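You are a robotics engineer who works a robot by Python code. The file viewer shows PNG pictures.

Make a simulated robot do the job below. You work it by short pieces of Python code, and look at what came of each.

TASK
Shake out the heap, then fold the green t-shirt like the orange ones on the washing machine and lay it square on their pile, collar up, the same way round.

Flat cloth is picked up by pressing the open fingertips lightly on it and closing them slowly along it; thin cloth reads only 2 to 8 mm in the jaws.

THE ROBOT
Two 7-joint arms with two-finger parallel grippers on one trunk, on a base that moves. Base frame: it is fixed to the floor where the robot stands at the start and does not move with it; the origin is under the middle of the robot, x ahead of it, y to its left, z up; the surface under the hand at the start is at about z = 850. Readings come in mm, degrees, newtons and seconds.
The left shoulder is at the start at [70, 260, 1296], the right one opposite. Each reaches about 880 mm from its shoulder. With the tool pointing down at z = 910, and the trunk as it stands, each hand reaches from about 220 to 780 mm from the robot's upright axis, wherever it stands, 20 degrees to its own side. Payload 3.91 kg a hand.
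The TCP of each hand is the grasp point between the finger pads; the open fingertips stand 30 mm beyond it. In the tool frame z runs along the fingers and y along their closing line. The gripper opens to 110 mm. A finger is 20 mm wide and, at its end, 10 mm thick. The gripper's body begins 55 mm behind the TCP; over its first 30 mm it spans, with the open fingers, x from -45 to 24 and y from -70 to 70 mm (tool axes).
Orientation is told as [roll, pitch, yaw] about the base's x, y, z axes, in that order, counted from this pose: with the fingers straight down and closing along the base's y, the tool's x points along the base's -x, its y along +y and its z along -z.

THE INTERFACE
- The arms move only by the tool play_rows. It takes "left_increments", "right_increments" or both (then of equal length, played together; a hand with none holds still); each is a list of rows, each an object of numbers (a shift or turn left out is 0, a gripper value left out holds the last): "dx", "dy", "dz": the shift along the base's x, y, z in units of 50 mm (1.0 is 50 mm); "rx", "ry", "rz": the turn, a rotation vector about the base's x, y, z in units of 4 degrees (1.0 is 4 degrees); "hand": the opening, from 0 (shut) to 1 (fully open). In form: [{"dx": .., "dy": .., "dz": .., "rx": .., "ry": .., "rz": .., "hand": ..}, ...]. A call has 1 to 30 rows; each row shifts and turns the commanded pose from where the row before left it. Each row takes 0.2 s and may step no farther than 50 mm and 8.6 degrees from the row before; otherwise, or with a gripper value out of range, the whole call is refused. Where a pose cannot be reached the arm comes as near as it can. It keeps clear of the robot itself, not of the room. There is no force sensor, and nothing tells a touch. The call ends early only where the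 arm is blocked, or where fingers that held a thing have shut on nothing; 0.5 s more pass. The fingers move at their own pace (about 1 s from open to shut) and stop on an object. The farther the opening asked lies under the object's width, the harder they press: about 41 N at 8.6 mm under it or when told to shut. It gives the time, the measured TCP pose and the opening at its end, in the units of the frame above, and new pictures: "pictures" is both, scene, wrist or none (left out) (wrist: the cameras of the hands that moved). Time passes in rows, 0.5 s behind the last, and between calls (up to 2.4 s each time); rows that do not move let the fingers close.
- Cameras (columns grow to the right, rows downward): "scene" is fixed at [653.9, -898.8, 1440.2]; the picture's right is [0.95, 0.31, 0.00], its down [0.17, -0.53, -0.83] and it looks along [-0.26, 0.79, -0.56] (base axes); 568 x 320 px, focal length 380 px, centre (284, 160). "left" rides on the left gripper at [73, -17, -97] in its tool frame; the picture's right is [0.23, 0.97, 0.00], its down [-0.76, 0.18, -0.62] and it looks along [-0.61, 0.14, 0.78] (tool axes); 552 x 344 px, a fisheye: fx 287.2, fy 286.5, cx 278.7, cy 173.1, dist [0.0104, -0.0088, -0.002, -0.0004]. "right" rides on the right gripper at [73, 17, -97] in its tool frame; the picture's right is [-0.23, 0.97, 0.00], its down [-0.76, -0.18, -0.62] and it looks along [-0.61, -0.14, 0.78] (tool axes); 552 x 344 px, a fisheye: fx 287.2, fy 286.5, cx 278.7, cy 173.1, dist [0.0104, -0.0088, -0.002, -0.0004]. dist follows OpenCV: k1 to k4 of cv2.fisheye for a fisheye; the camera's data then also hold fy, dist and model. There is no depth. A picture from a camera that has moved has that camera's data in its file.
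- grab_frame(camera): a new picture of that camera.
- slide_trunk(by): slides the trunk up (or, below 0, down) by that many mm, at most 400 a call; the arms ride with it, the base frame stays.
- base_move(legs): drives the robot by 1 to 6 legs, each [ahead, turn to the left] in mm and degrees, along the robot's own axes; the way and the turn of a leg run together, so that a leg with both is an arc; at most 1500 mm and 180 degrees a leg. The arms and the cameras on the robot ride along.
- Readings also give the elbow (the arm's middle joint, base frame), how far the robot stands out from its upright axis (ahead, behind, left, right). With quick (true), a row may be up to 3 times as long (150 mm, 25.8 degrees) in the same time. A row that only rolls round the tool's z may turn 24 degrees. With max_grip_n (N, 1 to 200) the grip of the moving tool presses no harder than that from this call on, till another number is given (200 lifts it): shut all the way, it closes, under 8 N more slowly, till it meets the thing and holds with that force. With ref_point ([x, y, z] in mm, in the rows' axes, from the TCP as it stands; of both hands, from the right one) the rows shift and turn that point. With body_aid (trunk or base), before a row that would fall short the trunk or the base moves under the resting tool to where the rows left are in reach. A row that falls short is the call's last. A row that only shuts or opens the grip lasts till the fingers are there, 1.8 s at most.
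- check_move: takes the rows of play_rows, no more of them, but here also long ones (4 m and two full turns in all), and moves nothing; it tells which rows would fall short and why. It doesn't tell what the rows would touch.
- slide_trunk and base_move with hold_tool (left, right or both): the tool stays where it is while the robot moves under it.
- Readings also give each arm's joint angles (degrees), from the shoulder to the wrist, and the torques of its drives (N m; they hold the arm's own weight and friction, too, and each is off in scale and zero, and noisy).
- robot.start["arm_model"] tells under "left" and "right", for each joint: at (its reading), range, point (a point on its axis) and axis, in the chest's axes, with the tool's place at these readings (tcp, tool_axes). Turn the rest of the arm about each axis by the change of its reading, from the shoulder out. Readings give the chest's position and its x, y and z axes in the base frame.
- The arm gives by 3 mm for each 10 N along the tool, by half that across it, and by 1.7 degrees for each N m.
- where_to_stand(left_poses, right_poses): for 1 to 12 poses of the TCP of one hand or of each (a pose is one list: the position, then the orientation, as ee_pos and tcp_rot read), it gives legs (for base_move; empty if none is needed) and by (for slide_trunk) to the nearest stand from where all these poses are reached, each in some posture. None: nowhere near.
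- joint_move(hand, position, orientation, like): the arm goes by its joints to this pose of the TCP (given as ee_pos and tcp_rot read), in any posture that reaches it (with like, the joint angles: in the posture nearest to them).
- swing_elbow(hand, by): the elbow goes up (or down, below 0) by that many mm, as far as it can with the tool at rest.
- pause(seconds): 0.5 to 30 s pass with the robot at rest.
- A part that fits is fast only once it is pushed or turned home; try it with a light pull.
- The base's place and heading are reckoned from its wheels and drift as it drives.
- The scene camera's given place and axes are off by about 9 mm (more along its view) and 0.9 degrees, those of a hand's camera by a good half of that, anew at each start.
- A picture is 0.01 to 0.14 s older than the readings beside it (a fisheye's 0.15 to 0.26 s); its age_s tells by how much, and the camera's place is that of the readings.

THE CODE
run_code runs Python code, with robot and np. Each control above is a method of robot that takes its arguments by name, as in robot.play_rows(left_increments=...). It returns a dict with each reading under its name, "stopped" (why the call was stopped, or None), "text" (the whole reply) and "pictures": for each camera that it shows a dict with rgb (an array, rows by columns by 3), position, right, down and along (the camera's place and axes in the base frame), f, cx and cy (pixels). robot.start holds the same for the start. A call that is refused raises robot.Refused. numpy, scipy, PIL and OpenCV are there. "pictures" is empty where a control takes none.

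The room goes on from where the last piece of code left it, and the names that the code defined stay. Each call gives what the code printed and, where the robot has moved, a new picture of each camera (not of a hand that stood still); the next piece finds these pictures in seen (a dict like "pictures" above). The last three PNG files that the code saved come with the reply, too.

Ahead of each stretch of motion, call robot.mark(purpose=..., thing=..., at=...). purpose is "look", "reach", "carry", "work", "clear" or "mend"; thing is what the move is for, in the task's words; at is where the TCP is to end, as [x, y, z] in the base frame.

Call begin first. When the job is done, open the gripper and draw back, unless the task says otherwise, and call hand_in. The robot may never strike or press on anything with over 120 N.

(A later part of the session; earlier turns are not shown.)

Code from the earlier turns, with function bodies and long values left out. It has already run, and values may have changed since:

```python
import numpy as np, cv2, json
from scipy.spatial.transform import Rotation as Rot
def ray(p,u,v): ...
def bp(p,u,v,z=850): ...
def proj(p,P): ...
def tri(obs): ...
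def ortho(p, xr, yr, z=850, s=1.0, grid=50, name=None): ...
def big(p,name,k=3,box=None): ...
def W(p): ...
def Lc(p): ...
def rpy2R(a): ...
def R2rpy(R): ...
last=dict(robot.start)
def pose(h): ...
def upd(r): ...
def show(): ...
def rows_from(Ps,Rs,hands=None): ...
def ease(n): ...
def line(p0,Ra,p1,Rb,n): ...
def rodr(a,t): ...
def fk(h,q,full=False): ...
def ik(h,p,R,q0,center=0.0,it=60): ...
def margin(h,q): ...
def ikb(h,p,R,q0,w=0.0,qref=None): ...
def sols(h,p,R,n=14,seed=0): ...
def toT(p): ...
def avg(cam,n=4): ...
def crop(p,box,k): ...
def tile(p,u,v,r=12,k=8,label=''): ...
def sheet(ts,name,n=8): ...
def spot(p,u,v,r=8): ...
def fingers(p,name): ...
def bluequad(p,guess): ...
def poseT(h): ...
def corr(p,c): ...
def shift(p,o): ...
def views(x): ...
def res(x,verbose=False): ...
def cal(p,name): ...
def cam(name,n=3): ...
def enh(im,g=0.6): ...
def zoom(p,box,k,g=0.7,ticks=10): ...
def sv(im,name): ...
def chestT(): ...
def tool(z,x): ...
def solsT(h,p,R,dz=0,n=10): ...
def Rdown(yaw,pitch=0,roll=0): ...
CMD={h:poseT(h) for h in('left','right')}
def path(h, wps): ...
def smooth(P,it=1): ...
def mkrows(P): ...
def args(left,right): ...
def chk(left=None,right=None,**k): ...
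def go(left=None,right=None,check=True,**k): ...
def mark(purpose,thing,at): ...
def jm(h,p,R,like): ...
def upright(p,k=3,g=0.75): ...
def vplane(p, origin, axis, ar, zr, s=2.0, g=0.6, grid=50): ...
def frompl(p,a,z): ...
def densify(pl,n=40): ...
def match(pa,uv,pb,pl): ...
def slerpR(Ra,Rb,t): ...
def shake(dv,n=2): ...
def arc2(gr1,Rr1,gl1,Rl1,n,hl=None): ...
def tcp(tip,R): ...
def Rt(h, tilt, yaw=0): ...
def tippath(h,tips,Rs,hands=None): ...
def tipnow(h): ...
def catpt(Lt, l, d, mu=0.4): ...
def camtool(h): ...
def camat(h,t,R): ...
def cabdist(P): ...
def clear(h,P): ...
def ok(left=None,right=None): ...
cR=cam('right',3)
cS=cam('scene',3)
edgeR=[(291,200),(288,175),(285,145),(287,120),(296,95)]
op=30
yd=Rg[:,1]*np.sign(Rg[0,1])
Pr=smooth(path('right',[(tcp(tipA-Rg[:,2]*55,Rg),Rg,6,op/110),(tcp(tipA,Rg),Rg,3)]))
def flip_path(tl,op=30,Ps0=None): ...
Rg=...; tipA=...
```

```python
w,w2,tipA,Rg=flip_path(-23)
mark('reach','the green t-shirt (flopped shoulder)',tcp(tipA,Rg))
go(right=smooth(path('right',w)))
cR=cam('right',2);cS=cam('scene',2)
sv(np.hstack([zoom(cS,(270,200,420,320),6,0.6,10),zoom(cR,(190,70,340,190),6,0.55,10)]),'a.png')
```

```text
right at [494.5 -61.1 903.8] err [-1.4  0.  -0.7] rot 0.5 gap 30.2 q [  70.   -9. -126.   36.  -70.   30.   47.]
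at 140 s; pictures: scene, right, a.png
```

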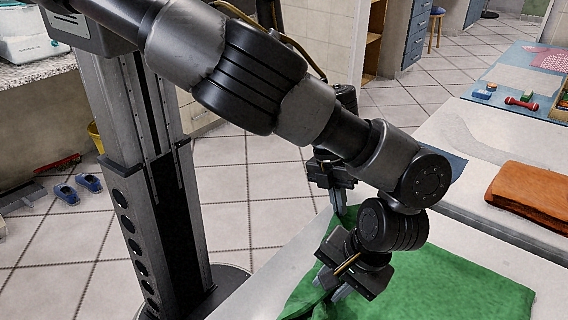

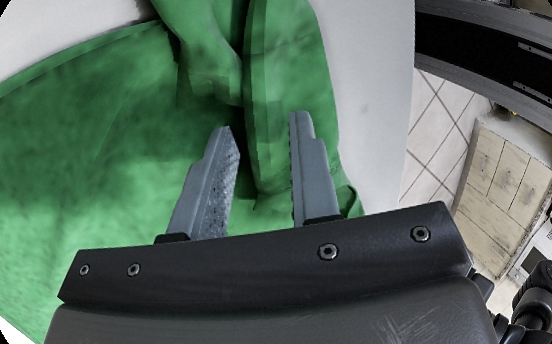

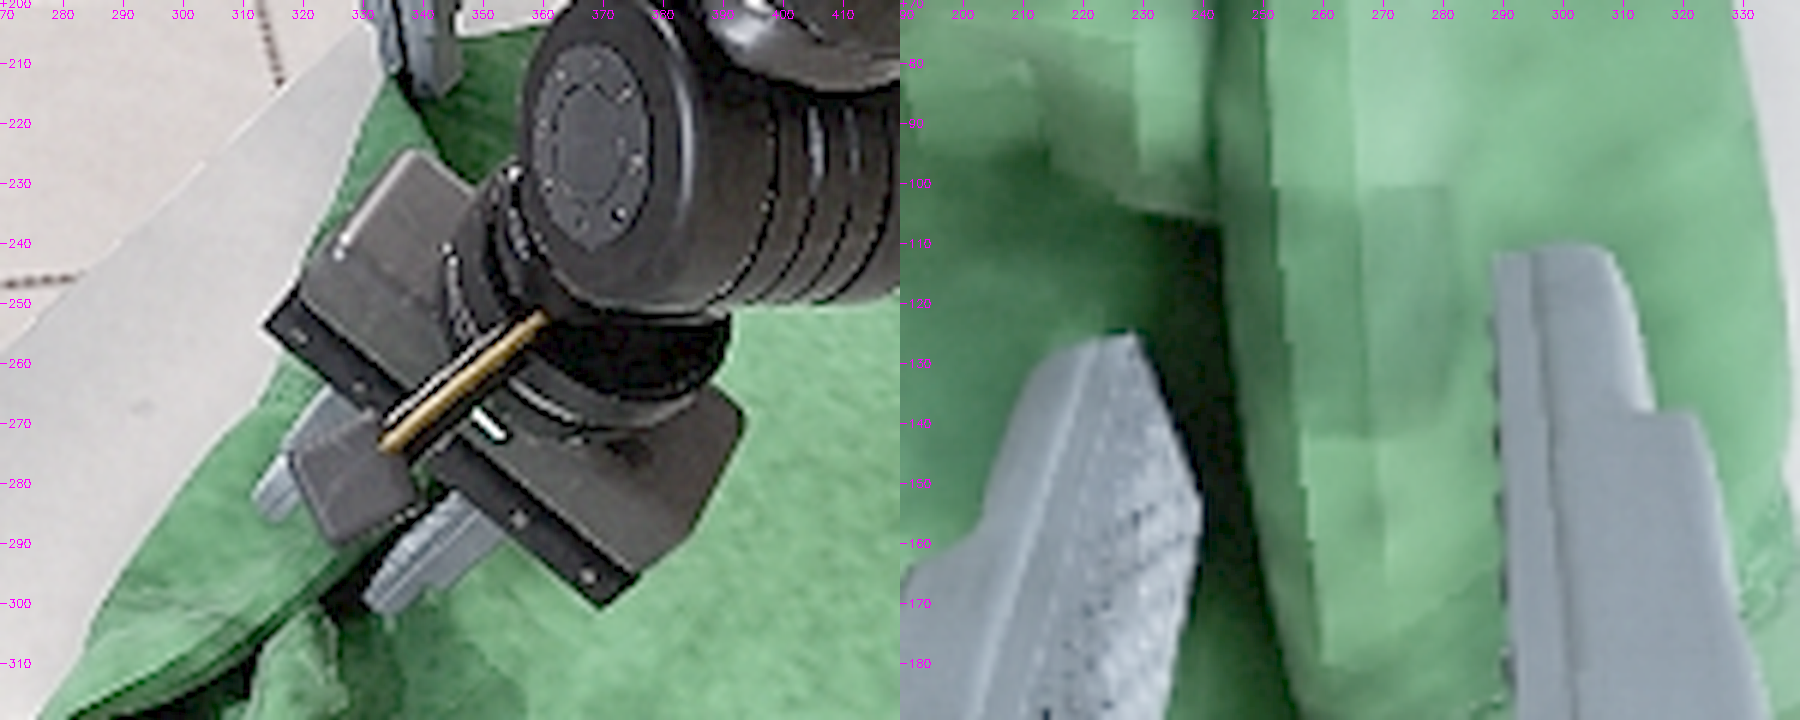

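```python
p=CMD['right'][0]
go(right=path('right',[(p+[0,0,-3],None,1),(p+[-3,0,-8],None,3,0.0),(None,None,1,0.0)]))
cR=cam('right',2);cS=cam('scene',2)
sv(np.hstack([zoom(cS,(270,200,420,320),6,0.6,10),zoom(cR,(190,50,340,170),6,0.55,10)]),'a.png')
```

```text
right at [491.3 -60.8 896.1] err [-1.6  0.3 -0.4] rot 0.5 gap 2.5 q [  69.   -9. -127.   34.  -69.   31.   47.]
at 141 s; pictures: scene, right, a.png
```

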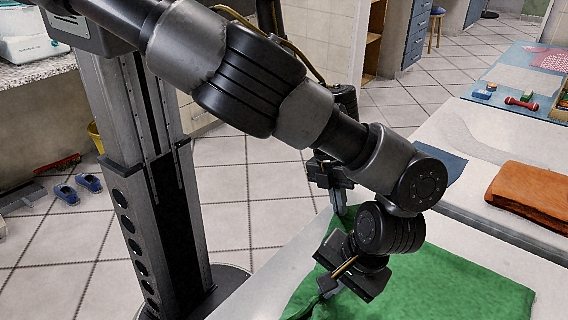

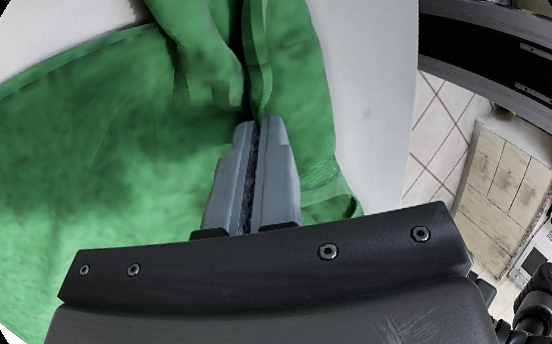

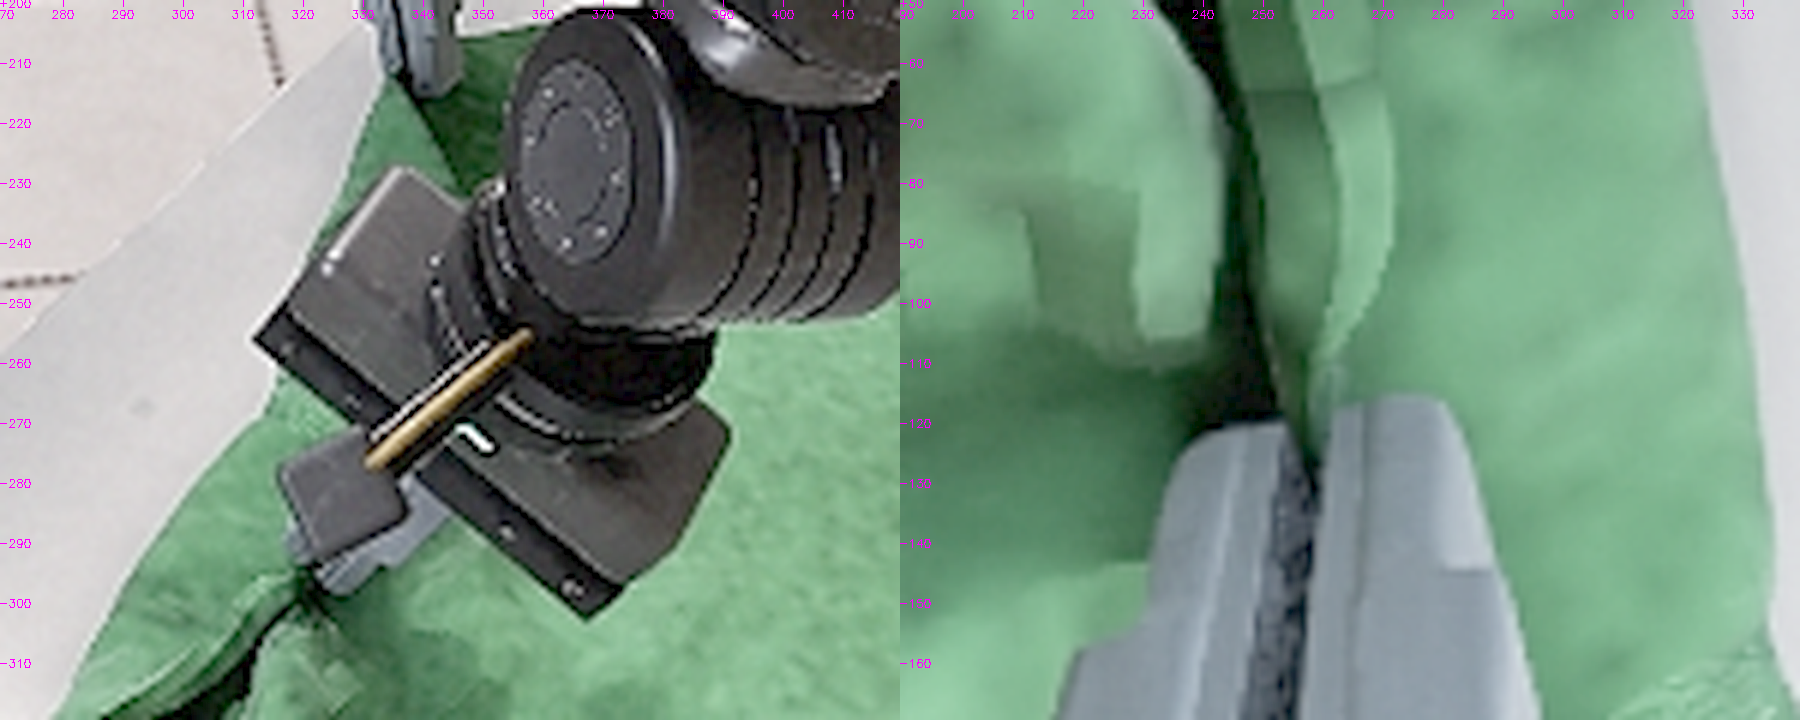

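```python
A=tipnow('right');B=np.array([360,-84,868.]);w2=[]
for t in ease(12)[1:]:
    a=np.pi*t;f=(1-np.cos(a))/2;R=Rt('right',-23+43*t,4+4*t)
    w2.append((tcp(A+(B-A)*f+[0,0,50*np.sin(a)],R),R,1))
mark('work','the green t-shirt (turn the collar end flat)',w2[-1][0])
go(right=path('right',w2))
cR=cam('right',2);cS=cam('scene',2);cL=cam('left',1)
sv(zoom(cS,(240,170,568,320),5,0.65,20),'a.png')
```

```text
right at [348.  -84.7 895.8] err [-1.9  0.7 -0.4] rot 0.3 gap 2.5 q [  63.   10. -122.  110.  -66.  -57.   94.]
at 144 s; pictures: scene, right, a.png
```

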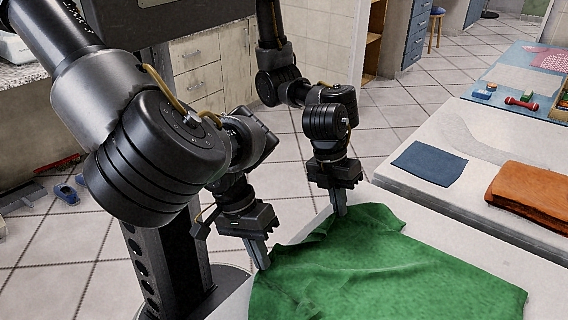

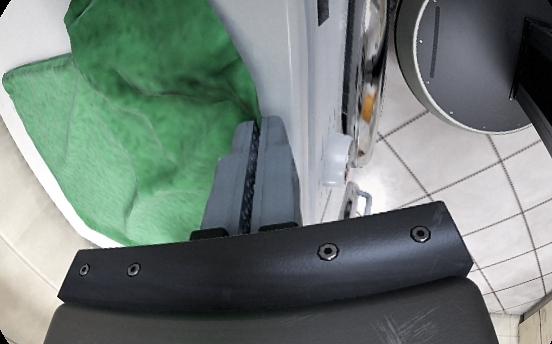

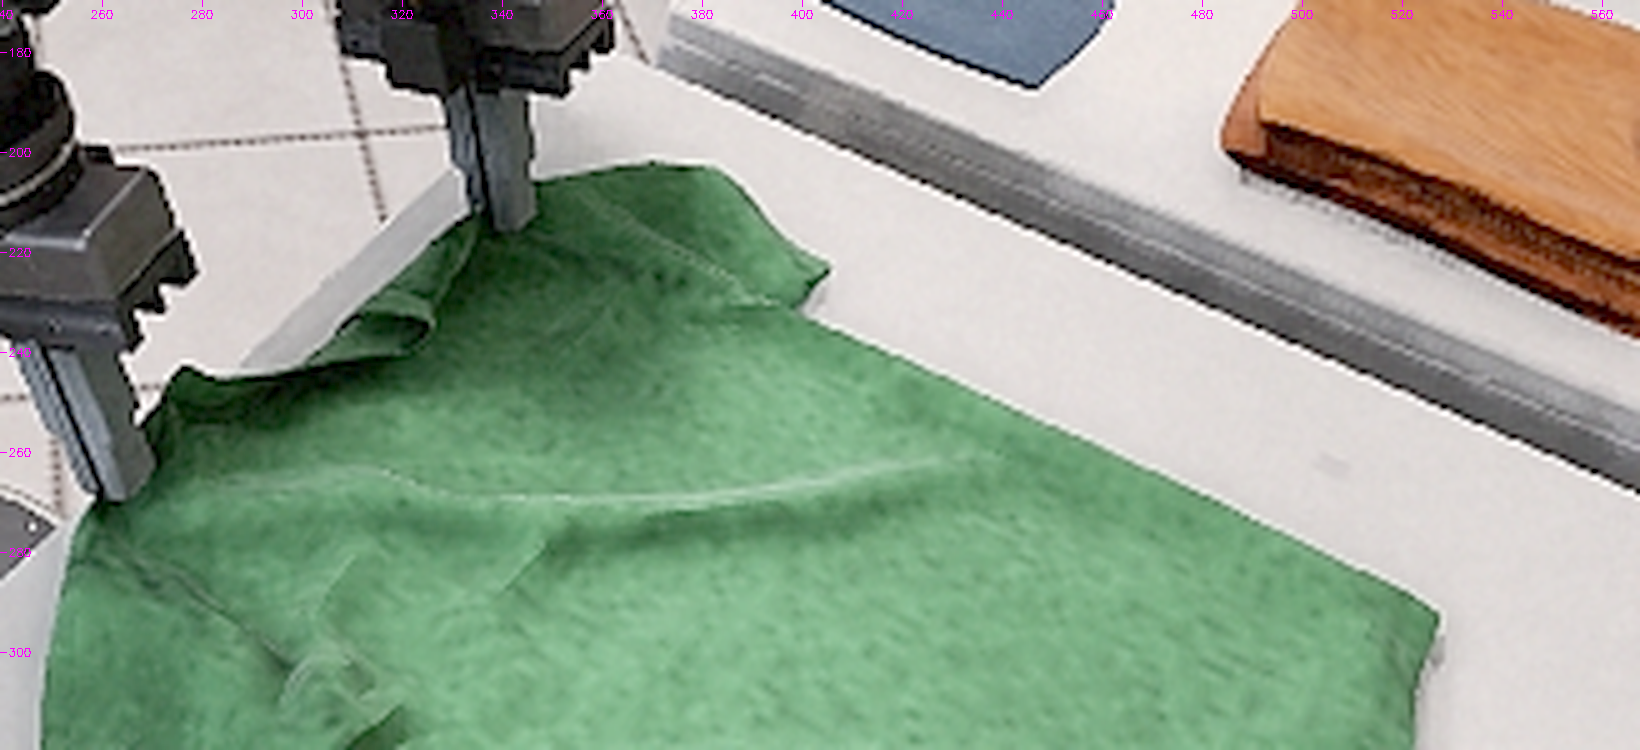

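```python
A=tipnow('left');Rn=Rt('left',30)
Pl=smooth(path('left',[(tcp(A+[-12,3,8],Rt('left',22)),Rt('left',22),3),(tcp([364,141,864],Rn),Rn,3)]))
mark('work','the green t-shirt (draw it straight)',Pl[0][-1])
go(left=Pl)
cR=cam('right',1);cS=cam('scene',2);cL=cam('left',1)
sv(zoom(cS,(240,170,568,320),5,0.65,20),'a.png')
```

```text
left at [347.9 140.2 890.2] err [-1.1 -0.8  0.2] rot 0.2 gap 2.2 q [ 37.  28. -94. 112. -32. -82.  34.]
at 146 s; pictures: scene, left, a.png
```

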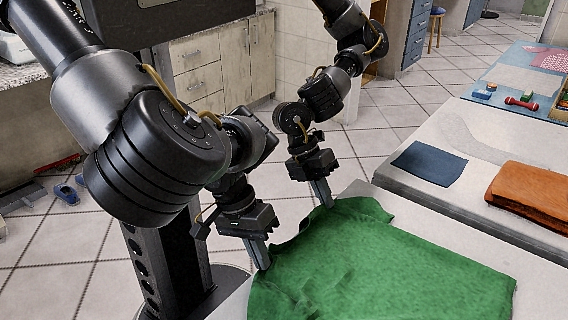

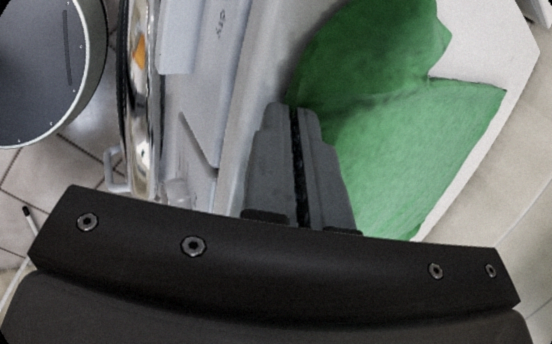

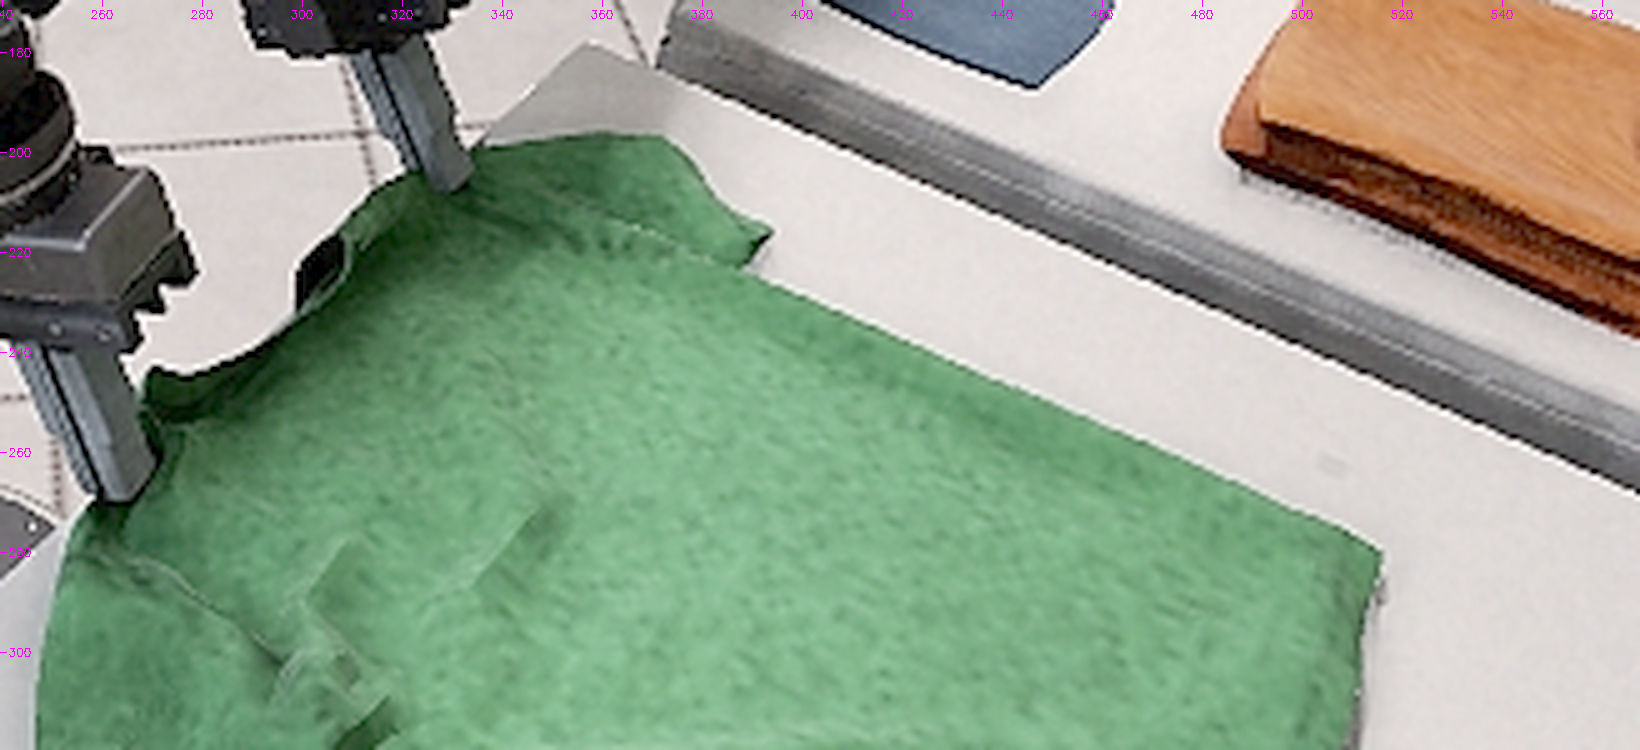

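```python
def lift_off(h,dst,R1,n=8,op=0.2,hd=0.6):
    t0=tipnow(h);R=CMD[h][1]
    return path(h,[(None,None,1,op),(None,None,1),(CMD[h][0]-R[:,2]*12+[0,0,18],R,1),(dst,R1,n,hd)])
for zl,tl in((1100,0),(1080,10),(1060,15)):
    Pl=lift_off('left',[520,215,zl],Rt('left',tl));Pr=lift_off('right',[520,-190,zl],Rt('right',tl))
    print(zl,tl,ok(Pl,Pr))
```

```text
1100 0 left hand would fall short: row 8, 9, 10, 11 (row 8: joint 6 at its end (1 is at the shoulder); short by 5.0 mm and 1.0 degrees; another posture of th
1080 10 left hand would fall short: row 10, 11 (row 10: joint 6 at its end (1 is at the shoulder); short by 16.0 mm and 1.0 degrees; another posture of the ar
1060 15 every row is in reach
at 146 s; pictures: scene
```

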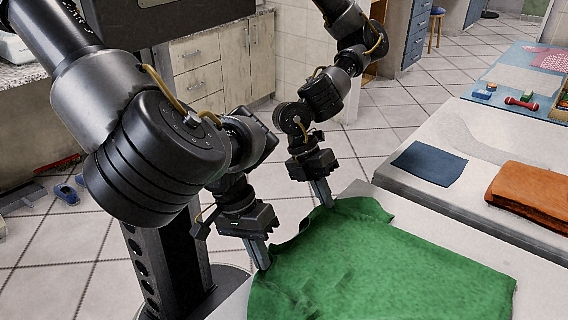

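```python
h='left';R=CMD[h][1];p=CMD[h][0]
pre=[(None,None,1,0.2),(None,None,1),(p-R[:,2]*12+[0,0,18],R,1)]
for name,w in dict(
 a=[([470,170,950],Rt(h,10),4),([520,215,1100],Rt(h,0),5,0.6)],
 b=[([500,150,950],Rt(h,25),4),([520,215,1100],Rt(h,0),6,0.6)],
 c=[([420,160,1050],Rt(h,35),4),([520,215,1100],Rt(h,0),6,0.6)],
 d=[([480,140,1100],Rt(h,30),6),([520,215,1100],Rt(h,0),6,0.6)]).items():
    print(name,ok(left=path(h,pre+w)))
print(last['left_elbow'],last['right_elbow'])
```

```text
a left hand would fall short: row 10, 11, 12 (row 10: joint 6 at its end (1 is at the shoulder); short by 30.0 mm and 2.0 degrees; another posture of th
b left hand would fall short: row 11, 12, 13 (row 11: joint 6 at its end (1 is at the shoulder); short by 12.0 mm and 2.0 degrees; another posture of th
c left hand would fall short: row 10, 11, 12, 13 (row 10: joint 6 at its end (1 is at the shoulder); short by 7.0 mm and 2.0 degrees; another posture of
d left hand would fall short: row 11, 12, 13, 14, 15 (row 11: joint 6 at its end (1 is at the shoulder); short by 9.0 mm and 3.0 degrees; another postur
[547.0, 56.0, 1140.0] [437.0, -659.0, 1237.0]
at 146 s; pictures: scene
```

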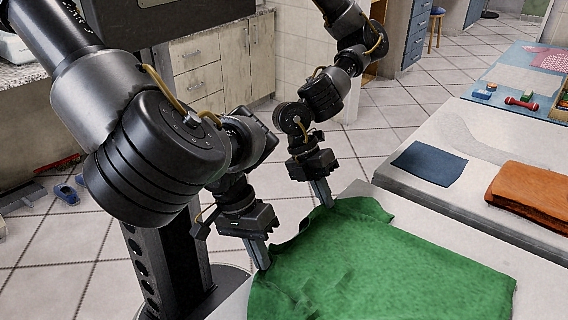

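```python
mark('clear','the green t-shirt (let go of the shoulders)',[520,215,1100])
upd(robot.swing_elbow(hand='left',by=95));show()
Pl=lift_off('left',[520,215,1110],Rt('left',0));Pr=lift_off('right',[520,-190,1110],Rt('right',0))
go(left=Pl,right=Pr)
cR=cam('right',3);cS=cam('scene',3);cL=cam('left',3)
sv(np.hstack([ortho(cL,(310,800),(-100,290),z=860,s=2.1),ortho(cR,(310,800),(-270,120),z=860,s=2.1)]),'a.png')
```

```text
left T [348.4 138.8 890. ] rpyT [ 30.2   0.1 -89.9] gap 2.2 q [62.6, 5.7, -129.9, 109.2, -70.9, -68.3, 111.3] elbT [ 384.  296. 1230.]
right T [348.7 -85.8 895.4] rpyT [-20.1   0.2  98.2] gap 2.5 q [63.2, 10.2, -122.1, 110.2, -65.5, -57.1, 94.0] elbT [ 405. -279. 1237.]
base [154.8, -244.8, -18.7] chest [154.5, -247.4, 1421.7] t 147.9
left at [ 519.8  213.6 1111.1] err [-0.2 -1.4  1.1] rot 0.2 gap 66.2 q [  99.   23. -116.   98.  -66.    5.   73.]
right at [ 518.2 -189.7 1109.8] err [-1.8  0.3 -0.2] rot 0.3 gap 66.2 q [  97.   28. -111.  102.  -71.    2.   74.]
at 151 s; pictures: scene, right, left, a.png
```

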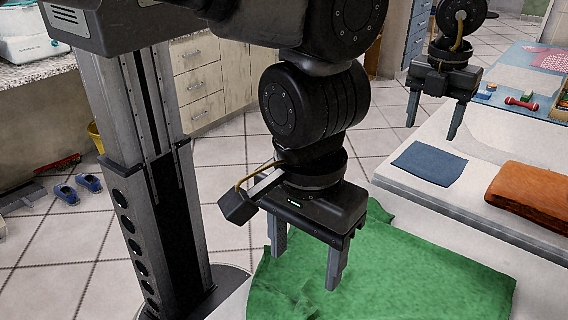

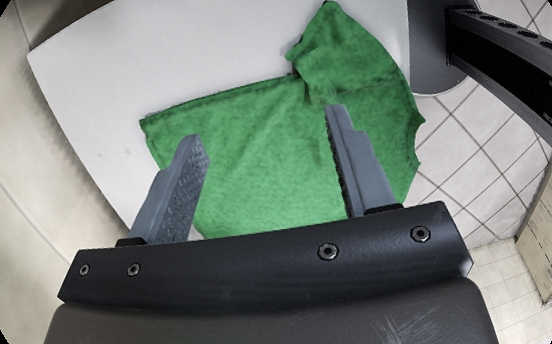

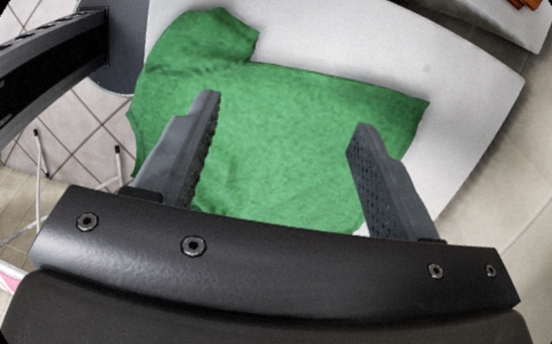

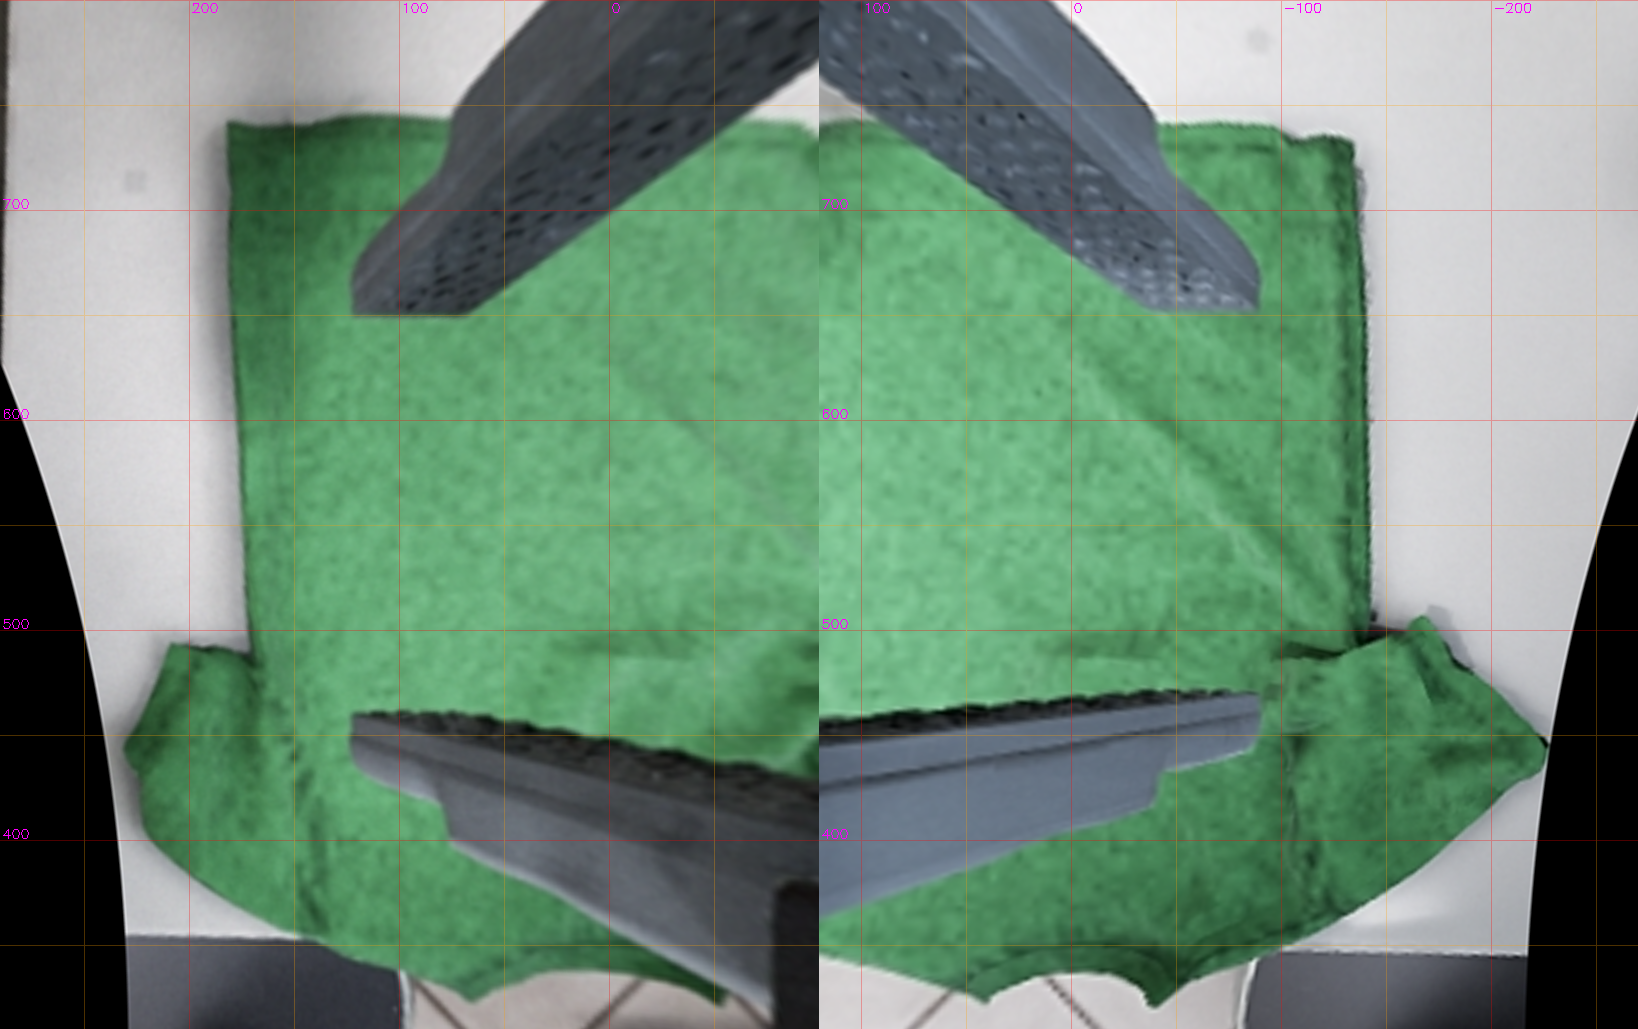

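```python
sv(np.hstack([zoom(cL,(130,0,290,110),6,0.6),zoom(cR,(270,0,430,110),6,0.6)]),'a.png')
def Ry(h,tilt=0,roll=0,yaw=0):
    # closing along Y, camera on the far side; tilt: fingers forward; roll: fingers toward +Y
    return Rot.from_euler('z',yaw,degrees=True).as_matrix()@Rot.from_euler('y',-tilt,degrees=True).as_matrix()@Rot.from_euler('x',roll,degrees=True).as_matrix()@Rdown(180)
for dz in(-110,-150,-200):
  print('trunk',dz)
  for h,tp,R in[('left',[728,172,855],Ry('left',22)),('left',[728,48,865],Ry('left',25)),('right',[408,210,852],Ry('right')),('right',[408,-10,865],Ry('right')),('right',[728,0,865],Ry('right',28)),('left',[425,-205,852],Ry('left'))]:
    c,Rc=chestT();c=c+[0,0,dz];q,e=ikb(h,Rc.T@(tcp(tp,R)-c),Rc.T@R,[90,15,-115,85,-60,0,-10],w=3)
    print(h,tp,q.round(),round(e,1),'elb',(Rc@fk(h,q,True)[2][3]+c).round())
```

```text
trunk -110
left [728, 172, 855] [ 71.   4. -84.  34. -55. -23. -72.] 0.0 elb [ 417.  282. 1190.]
left [728, 48, 865] [  60.   -9.  -47.   31.  -37.  -55. -106.] 0.1 elb [ 391.  202. 1145.]
right [408, 210, 852] [ 64. -23. -87.  56. -83. -27. -13.] 31.3 elb [ 371.  -62. 1166.]
right [408, -10, 865] [  86.    1. -118.  102.  -63.  -10.   12.] 0.0 elb [ 450. -213. 1269.]
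right [728, 0, 865] [ 62.  -5. -62.  36. -45. -49. -84.] 0.1 elb [ 411. -180. 1152.]
left [425, -205, 852] [ 63. -23. -85.  56. -79. -29. -19.] 61.6 elb [ 363.  105. 1160.]
trunk -150
left [728, 172, 855] [ 75.   7. -87.  42. -60. -21. -64.] 0.0 elb [ 424.  298. 1177.]
left [728, 48, 865] [ 67.  -8. -58.  31. -53. -48. -85.] 0.1 elb [ 409.  207. 1145.]
right [408, 210, 852] [ 71. -23. -90.  61. -84. -19.  -5.] 30.1 elb [ 386.  -62. 1163.]
right [408, -10, 865] [  92.    0. -118.  106.  -63.   -6.   16.] 0.0 elb [ 452. -212. 1271.]
right [728, 0, 865] [ 67.  -3. -64.  40. -55. -49. -73.] 0.1 elb [ 424. -188. 1137.]
left [425, -205, 852] [ 70. -23. -89.  61. -81. -20. -11.] 60.7 elb [ 379.  106. 1158.]
trunk -200
left [728, 172, 855] [ 84.   8. -98.  50. -62. -13. -51.] 0.0 elb [ 433.  308. 1177.]
left [728, 48, 865] [ 77.  -7. -73.  34. -64. -36. -66.] 0.1 elb [ 423.  207. 1145.]
right [408, 210, 852] [ 80. -23. -92.  67. -84.  -9.   2.] 29.0 elb [ 399.  -61. 1162.]
right [408, -10, 865] [ 100.    1. -117.  111.  -62.   -0.   20.] 0.0 elb [ 449. -213. 1272.]
right [728, 0, 865] [ 77.  -3. -79.  44. -65. -36. -54.] 0.0 elb [ 441. -188. 1143.]
left [425, -205, 852] [ 79. -23. -91.  66. -81. -11.  -4.] 59.8 elb [ 393.  106. 1156.]
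at 151 s; pictures: a.png
```

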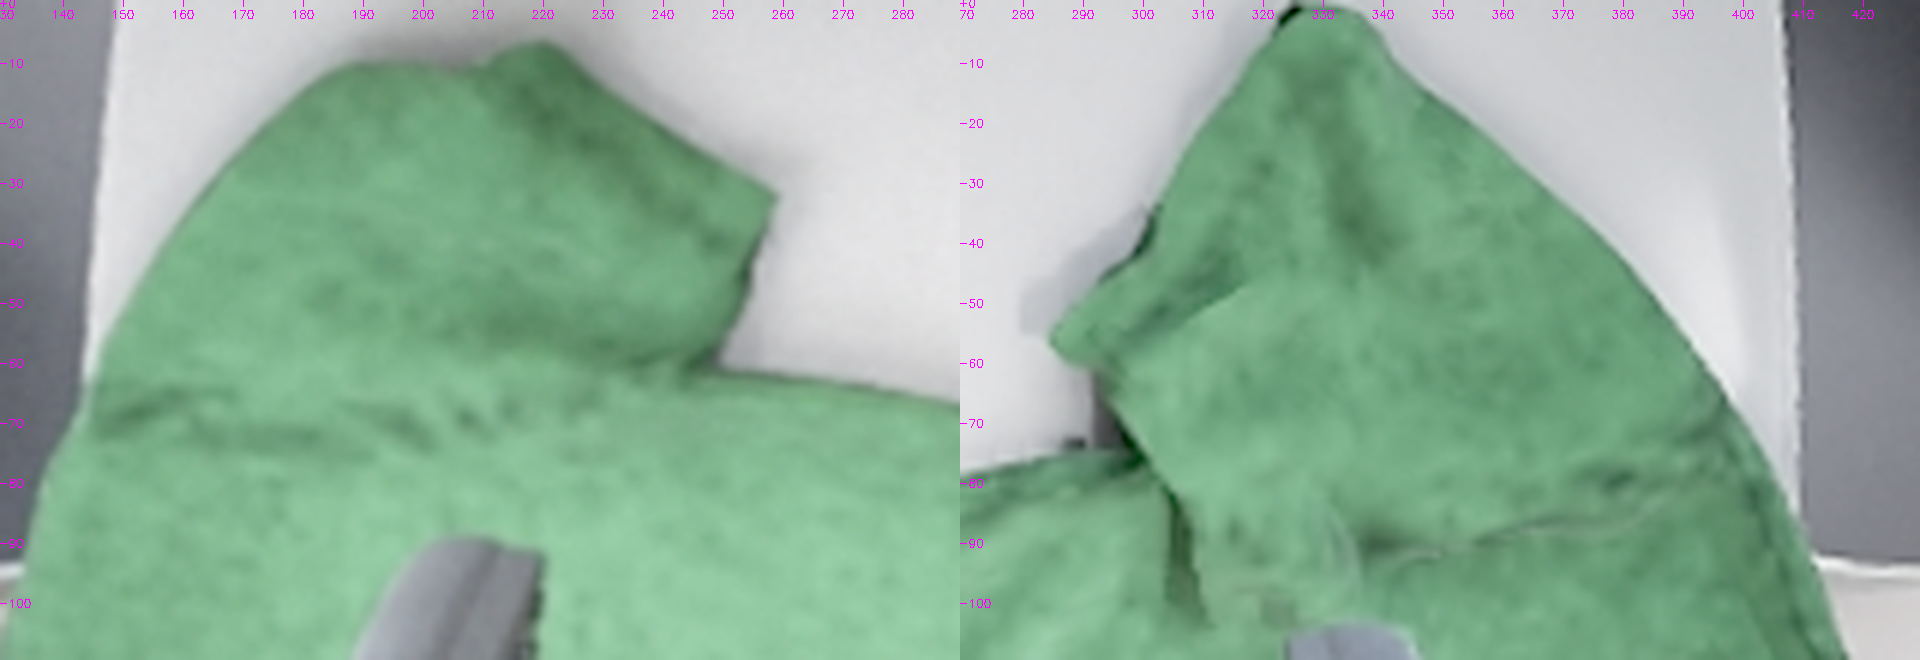

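```python
def Raz(az,tilt,cam='far'):
    # fingers tilted by 'tilt' toward azimuth az, closing axis level, camera on the far/top side
    return Rot.from_euler('z',az,degrees=True).as_matrix()@Rot.from_euler('y',-tilt,degrees=True).as_matrix()@Rdown(180 if cam=='far' else 0)
def tryik(h,tp,R,dz,seeds=([90,0,-105,85,-60,-10,0],[50,-10,-50,70,-30,-70,-60],[40,-15,-20,70,30,-80,-120])):
    c,Rc=chestT();c=c+[0,0,dz];best=None
    for s0 in seeds:
        q,e=ikb(h,Rc.T@(tcp(tp,R)-c),Rc.T@R,s0,w=2)
        sc=e-0.05*margin(h,q)
        if best is None or sc<best[0]: best=(sc,q,e)
    _,q,e=best;return f"{q.round()} e={e:.1f} m={margin(h,q):.0f} elb={(Rc@fk(h,q,True)[2][3]+c).round()}"
dz=-150
for roll in(8,14,20): 
    print('R sleeve roll',roll,tryik('right',[408,205,852],Ry('right',0,roll),dz));print('L sleeve',tryik('left',[425,-200,852],Ry('left',0,-roll),dz))
for az,tl in((20,25),(30,30),(30,40),(45,25)):
    print('R sleeve az',az,tl,tryik('right',[408,205,856],Raz(az,tl),dz));print('L sleeve',tryik('left',[425,-200,856],Raz(-az,tl),dz))
for az,tl in((25,50),(33,55)):
    print('R hem',az,tl,tryik('right',[728,170,858],Raz(az,tl),dz));print('L hem',tryik('left',[725,-124,858],Raz(-az,tl),dz))
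```

```text
R sleeve roll 8 [  80.  -23. -105.   67.  -68.   -5.    2.] e=0.1 m=0 elb=[ 399.  -62. 1205.]
L sleeve [ 69. -23. -88.  60. -77. -20. -14.] e=26.6 m=0 elb=[ 378.  106. 1155.]
R sleeve roll 14 [  79.  -18. -104.   74.  -63.   -8.    2.] e=0.0 m=5 elb=[ 413.  -94. 1196.]
L sleeve [ 69. -23. -88.  58. -73. -18. -16.] e=4.1 m=0 elb=[ 377.  106. 1153.]
R sleeve roll 20 [  75.  -12. -101.   80.  -59.  -13.   -1.] e=0.0 m=11 elb=[ 420. -126. 1176.]
L sleeve [ 74. -19. -99.  67. -61. -10.  -9.] e=0.0 m=4 elb=[ 395.  130. 1172.]
R sleeve az 20 25 [  26.  -16.  -63.   89.  -15.  -98. -119.] e=0.0 m=7 elb=[ 239. -110.  960.]
L sleeve [  29.  -22.  -62.   80.  -22.  -94. -115.] e=0.0 m=1 elb=[239. 112. 979.]
R sleeve az 30 30 [  25.  -13.  -61.   93.  -28.  -92. -116.] e=0.0 m=10 elb=[ 240. -130.  952.]
L sleeve [  29.  -18.  -61.   84.  -35.  -88. -111.] e=0.0 m=5 elb=[247. 134. 974.]
R sleeve az 30 40 [ 37.  -7. -78.  97. -29. -85. -95.] e=0.0 m=16 elb=[ 298. -166.  977.]
L sleeve [ 39. -12. -79.  89. -30. -80. -96.] e=0.0 m=11 elb=[295. 172. 993.]
R sleeve az 45 25 [  74.  -17. -103.   87.  -66.  -36.  -35.] e=0.0 m=6 elb=[ 409. -101. 1171.]
L sleeve [ 69. -20. -96.  77. -67. -37. -49.] e=0.0 m=3 elb=[ 384.  122. 1148.]
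R hem 25 50 [  61.  -12.  -82.   38.  -16.  -34. -100.] e=0.0 m=11 elb=[ 391. -127. 1102.]
L hem [  61.  -13.  -82.   39.  -17.  -32. -101.] e=0.0 m=10 elb=[ 379.  165. 1102.]
R hem 33 55 [  61.   -8.  -87.   43.  -11.  -26. -103.] e=0.0 m=15 elb=[ 396. -155. 1094.]
L hem [  61.   -9.  -87.   43.  -12.  -24. -104.] e=0.0 m=14 elb=[ 383.  192. 1094.]
at 151 s; pictures: none, as the robot has not moved
```

```python
mark('reach','the green t-shirt (left sleeve and hem corner)',[720,175,910])
upd(robot.slide_trunk(by=-150))
for h in('left','right'): CMD[h]=poseT(h)
show()
RfL=Ry('left',22,0,2);RnR=Ry('right',0,17,0)
Pl=path('left',[(tcp([722,177,900],RfL),RfL,14,0.25)]);Pr=path('right',[(tcp([410,210,905],RnR),RnR,14,0.3)])
chk(Pl,Pr)
```

```text
left T [519.5 213.9 961.4] rpyT [  0.3   0.  -90. ] gap 66.2 q [100.1, 22.6, -117.0, 98.4, -65.8, 5.7, 73.0] elbT [ 410.  403. 1320.]
right T [ 518.  -189.5  960.6] rpyT [ 0.1 -0.1 90.1] gap 66.2 q [97.2, 28.4, -111.6, 102.1, -70.8, 2.6, 74.7] elbT [ 425. -391. 1302.]
base [154.8, -244.8, -18.7] chest [154.5, -245.9, 1270.1] t 153.9
CHECK: every row is in reach
at 154 s; pictures: scene, right, left
```

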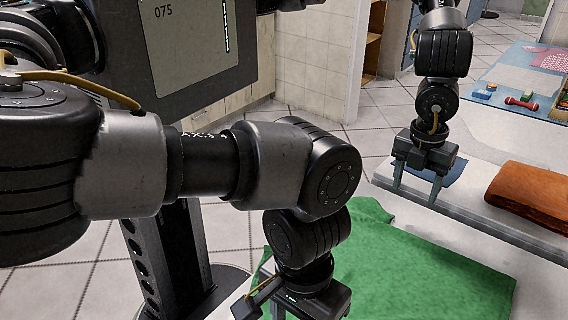

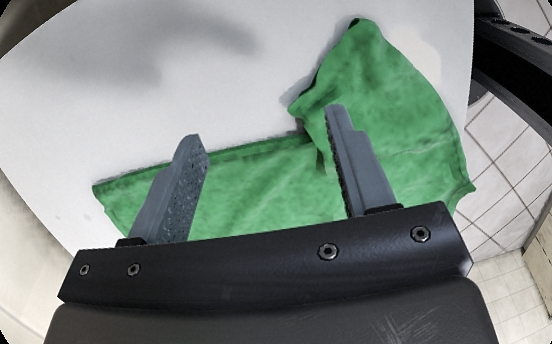

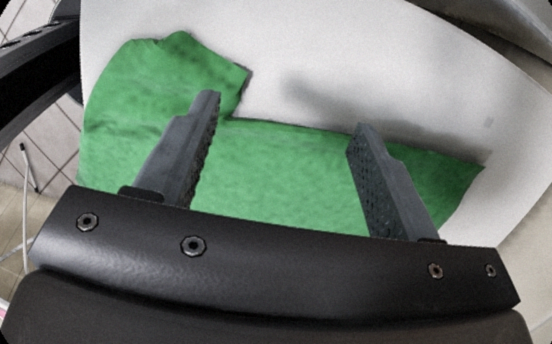

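```python
cL1,cR1=cL,cR;cL=cam('left',3);cR=cam('right',3)
sv(np.hstack([ortho(cL,(320,520),(110,270),z=858,s=5,grid=10),ortho(cR,(320,520),(-250,-90),z=858,s=5,grid=10)]),'a.png')
print('L sleeve tip',tri([(cL1,219,7),(cL,181,31)]),'L under',tri([(cL1,258.5,32),(cL,248,70)]),'L hem',tri([(cL1,429,102),(cL,484,167)]))
print('R sleeve tip',tri([(cR1,330,1),(cR,361,18)]),'R under',tri([(cR1,285,57),(cR,287,109)]),'R hem',tri([(cR1,140,121),(cR,92,187)]))
print('R collar',tri([(cR1,425,121),(cR,475,189)]))
Pl=path('left',[(tcp([722,177,900],RfL),RfL,10,0.25),(tcp([726,176,855],RfL),RfL,2),(tcp([728,115,900],RfL),RfL,4),(tcp([730,62,868],RfL),RfL,4)])
Pr=path('right',[(tcp([410,210,905],RnR),RnR,10,0.3),(tcp([410,212,853],RnR),RnR,2),(tcp([412,100,930],Ry('right',0,20)),Ry('right',0,20),4),(tcp([416,-5,868],Ry('right',0,25)),Ry('right',0,25),4)])
chk(Pl,Pr)
```

```text
L sleeve tip (array([440.6, 228.5, 849.1]), [0.6, 0.6]) L under (array([493.5, 206.3, 848.1]), [0.7, 0.7]) L hem (array([742.2, 180.4, 858.2]), [0.7, 0.7])
R sleeve tip (array([ 435.8, -221.6,  829.6]), [0.4, 0.4]) R under (array([ 507.3, -165.9,  857.4]), [0.9, 0.9]) R hem (array([ 733. , -131.4,  857.6]), [0.6, 0.6])
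R collar (array([322.6, -40.3, 863.7]), [0.2, 0.2])
CHECK: every row is in reach
at 154 s; pictures: scene, a.png
```

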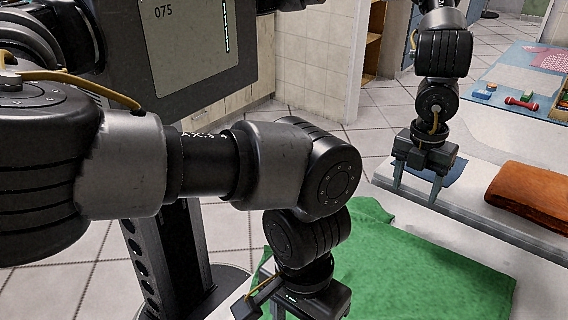

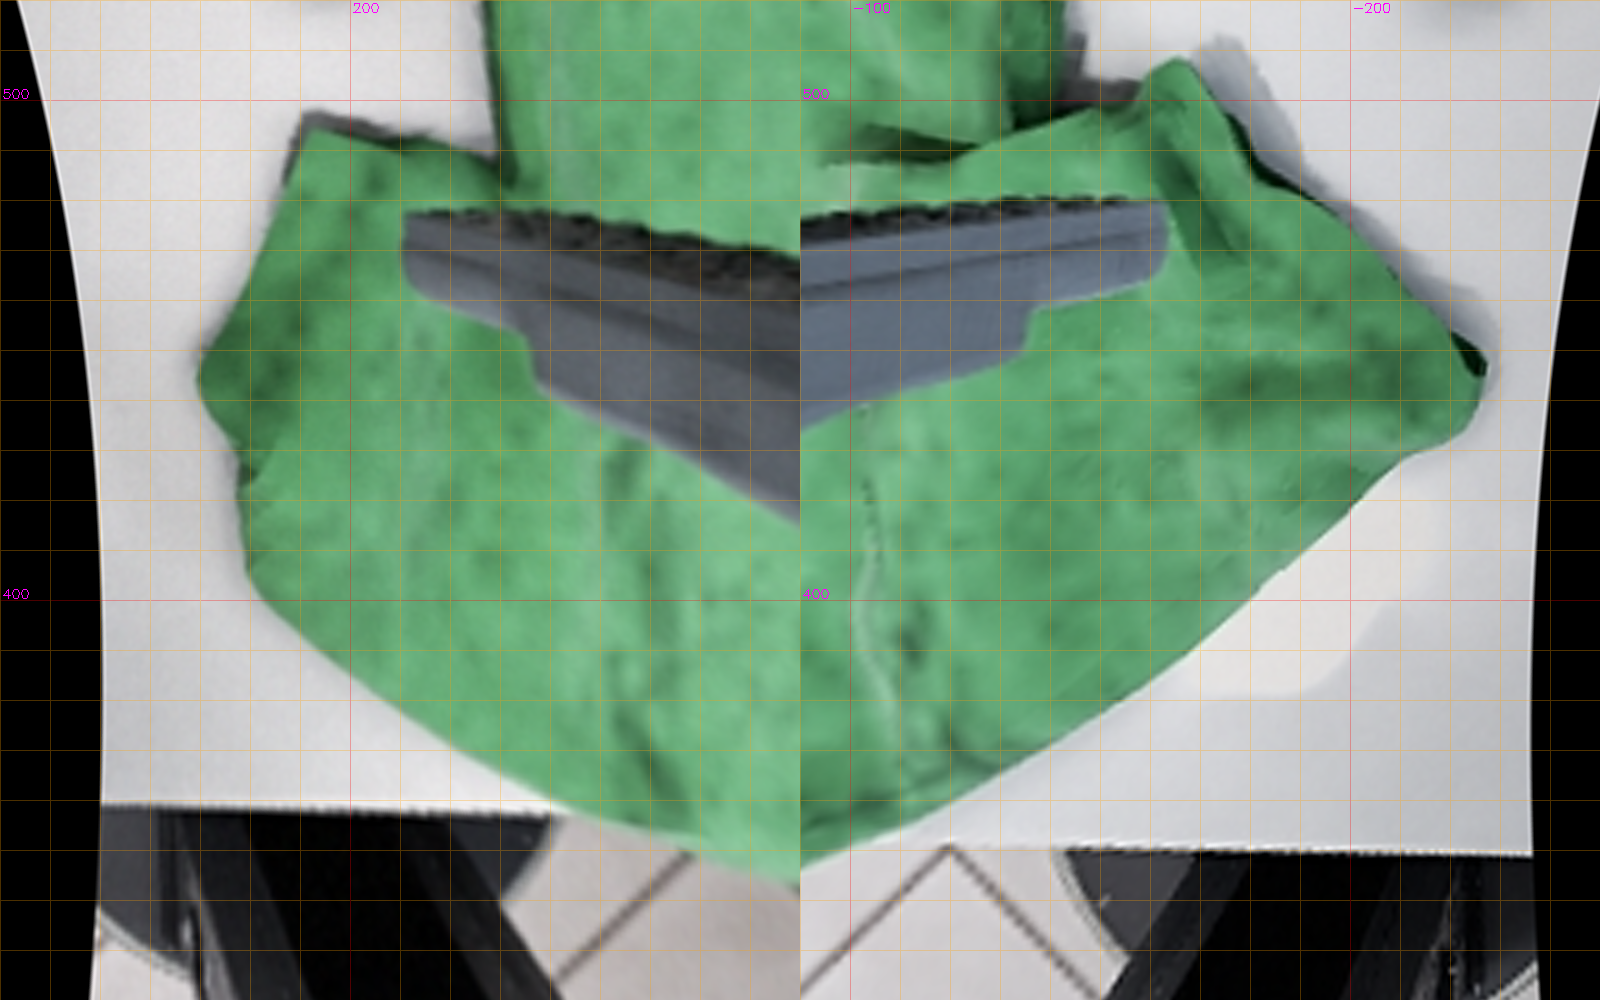

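```python
Pl=path('left',[(tcp([724,177,895],RfL),RfL,14,0.25)]);Pr=path('right',[(tcp([412,203,905],RnR),RnR,14,0.32)])
go(left=Pl,right=Pr)
cL=cam('left',2);cR=cam('right',2)
sv(np.hstack([ortho(cL,(660,800),(110,250),z=856,s=6,grid=10),ortho(cR,(350,490),(140,280),z=860,s=6,grid=10)]),'a.png')
```

```text
left at [713.2 176.5 922.2] err [ 0.4 -0.1 -0.6] rot 0.2 gap 27.0 q [  92.    5. -127.   57.  -48.    2.  -31.]
right at [411.2 193.6 933.6] err [-0.8 -0.7 -0.1] rot 0.2 gap 34.2 q [  92.  -16. -111.   85.  -52.   -0.   14.]
at 158 s; pictures: scene, right, left, a.png
```

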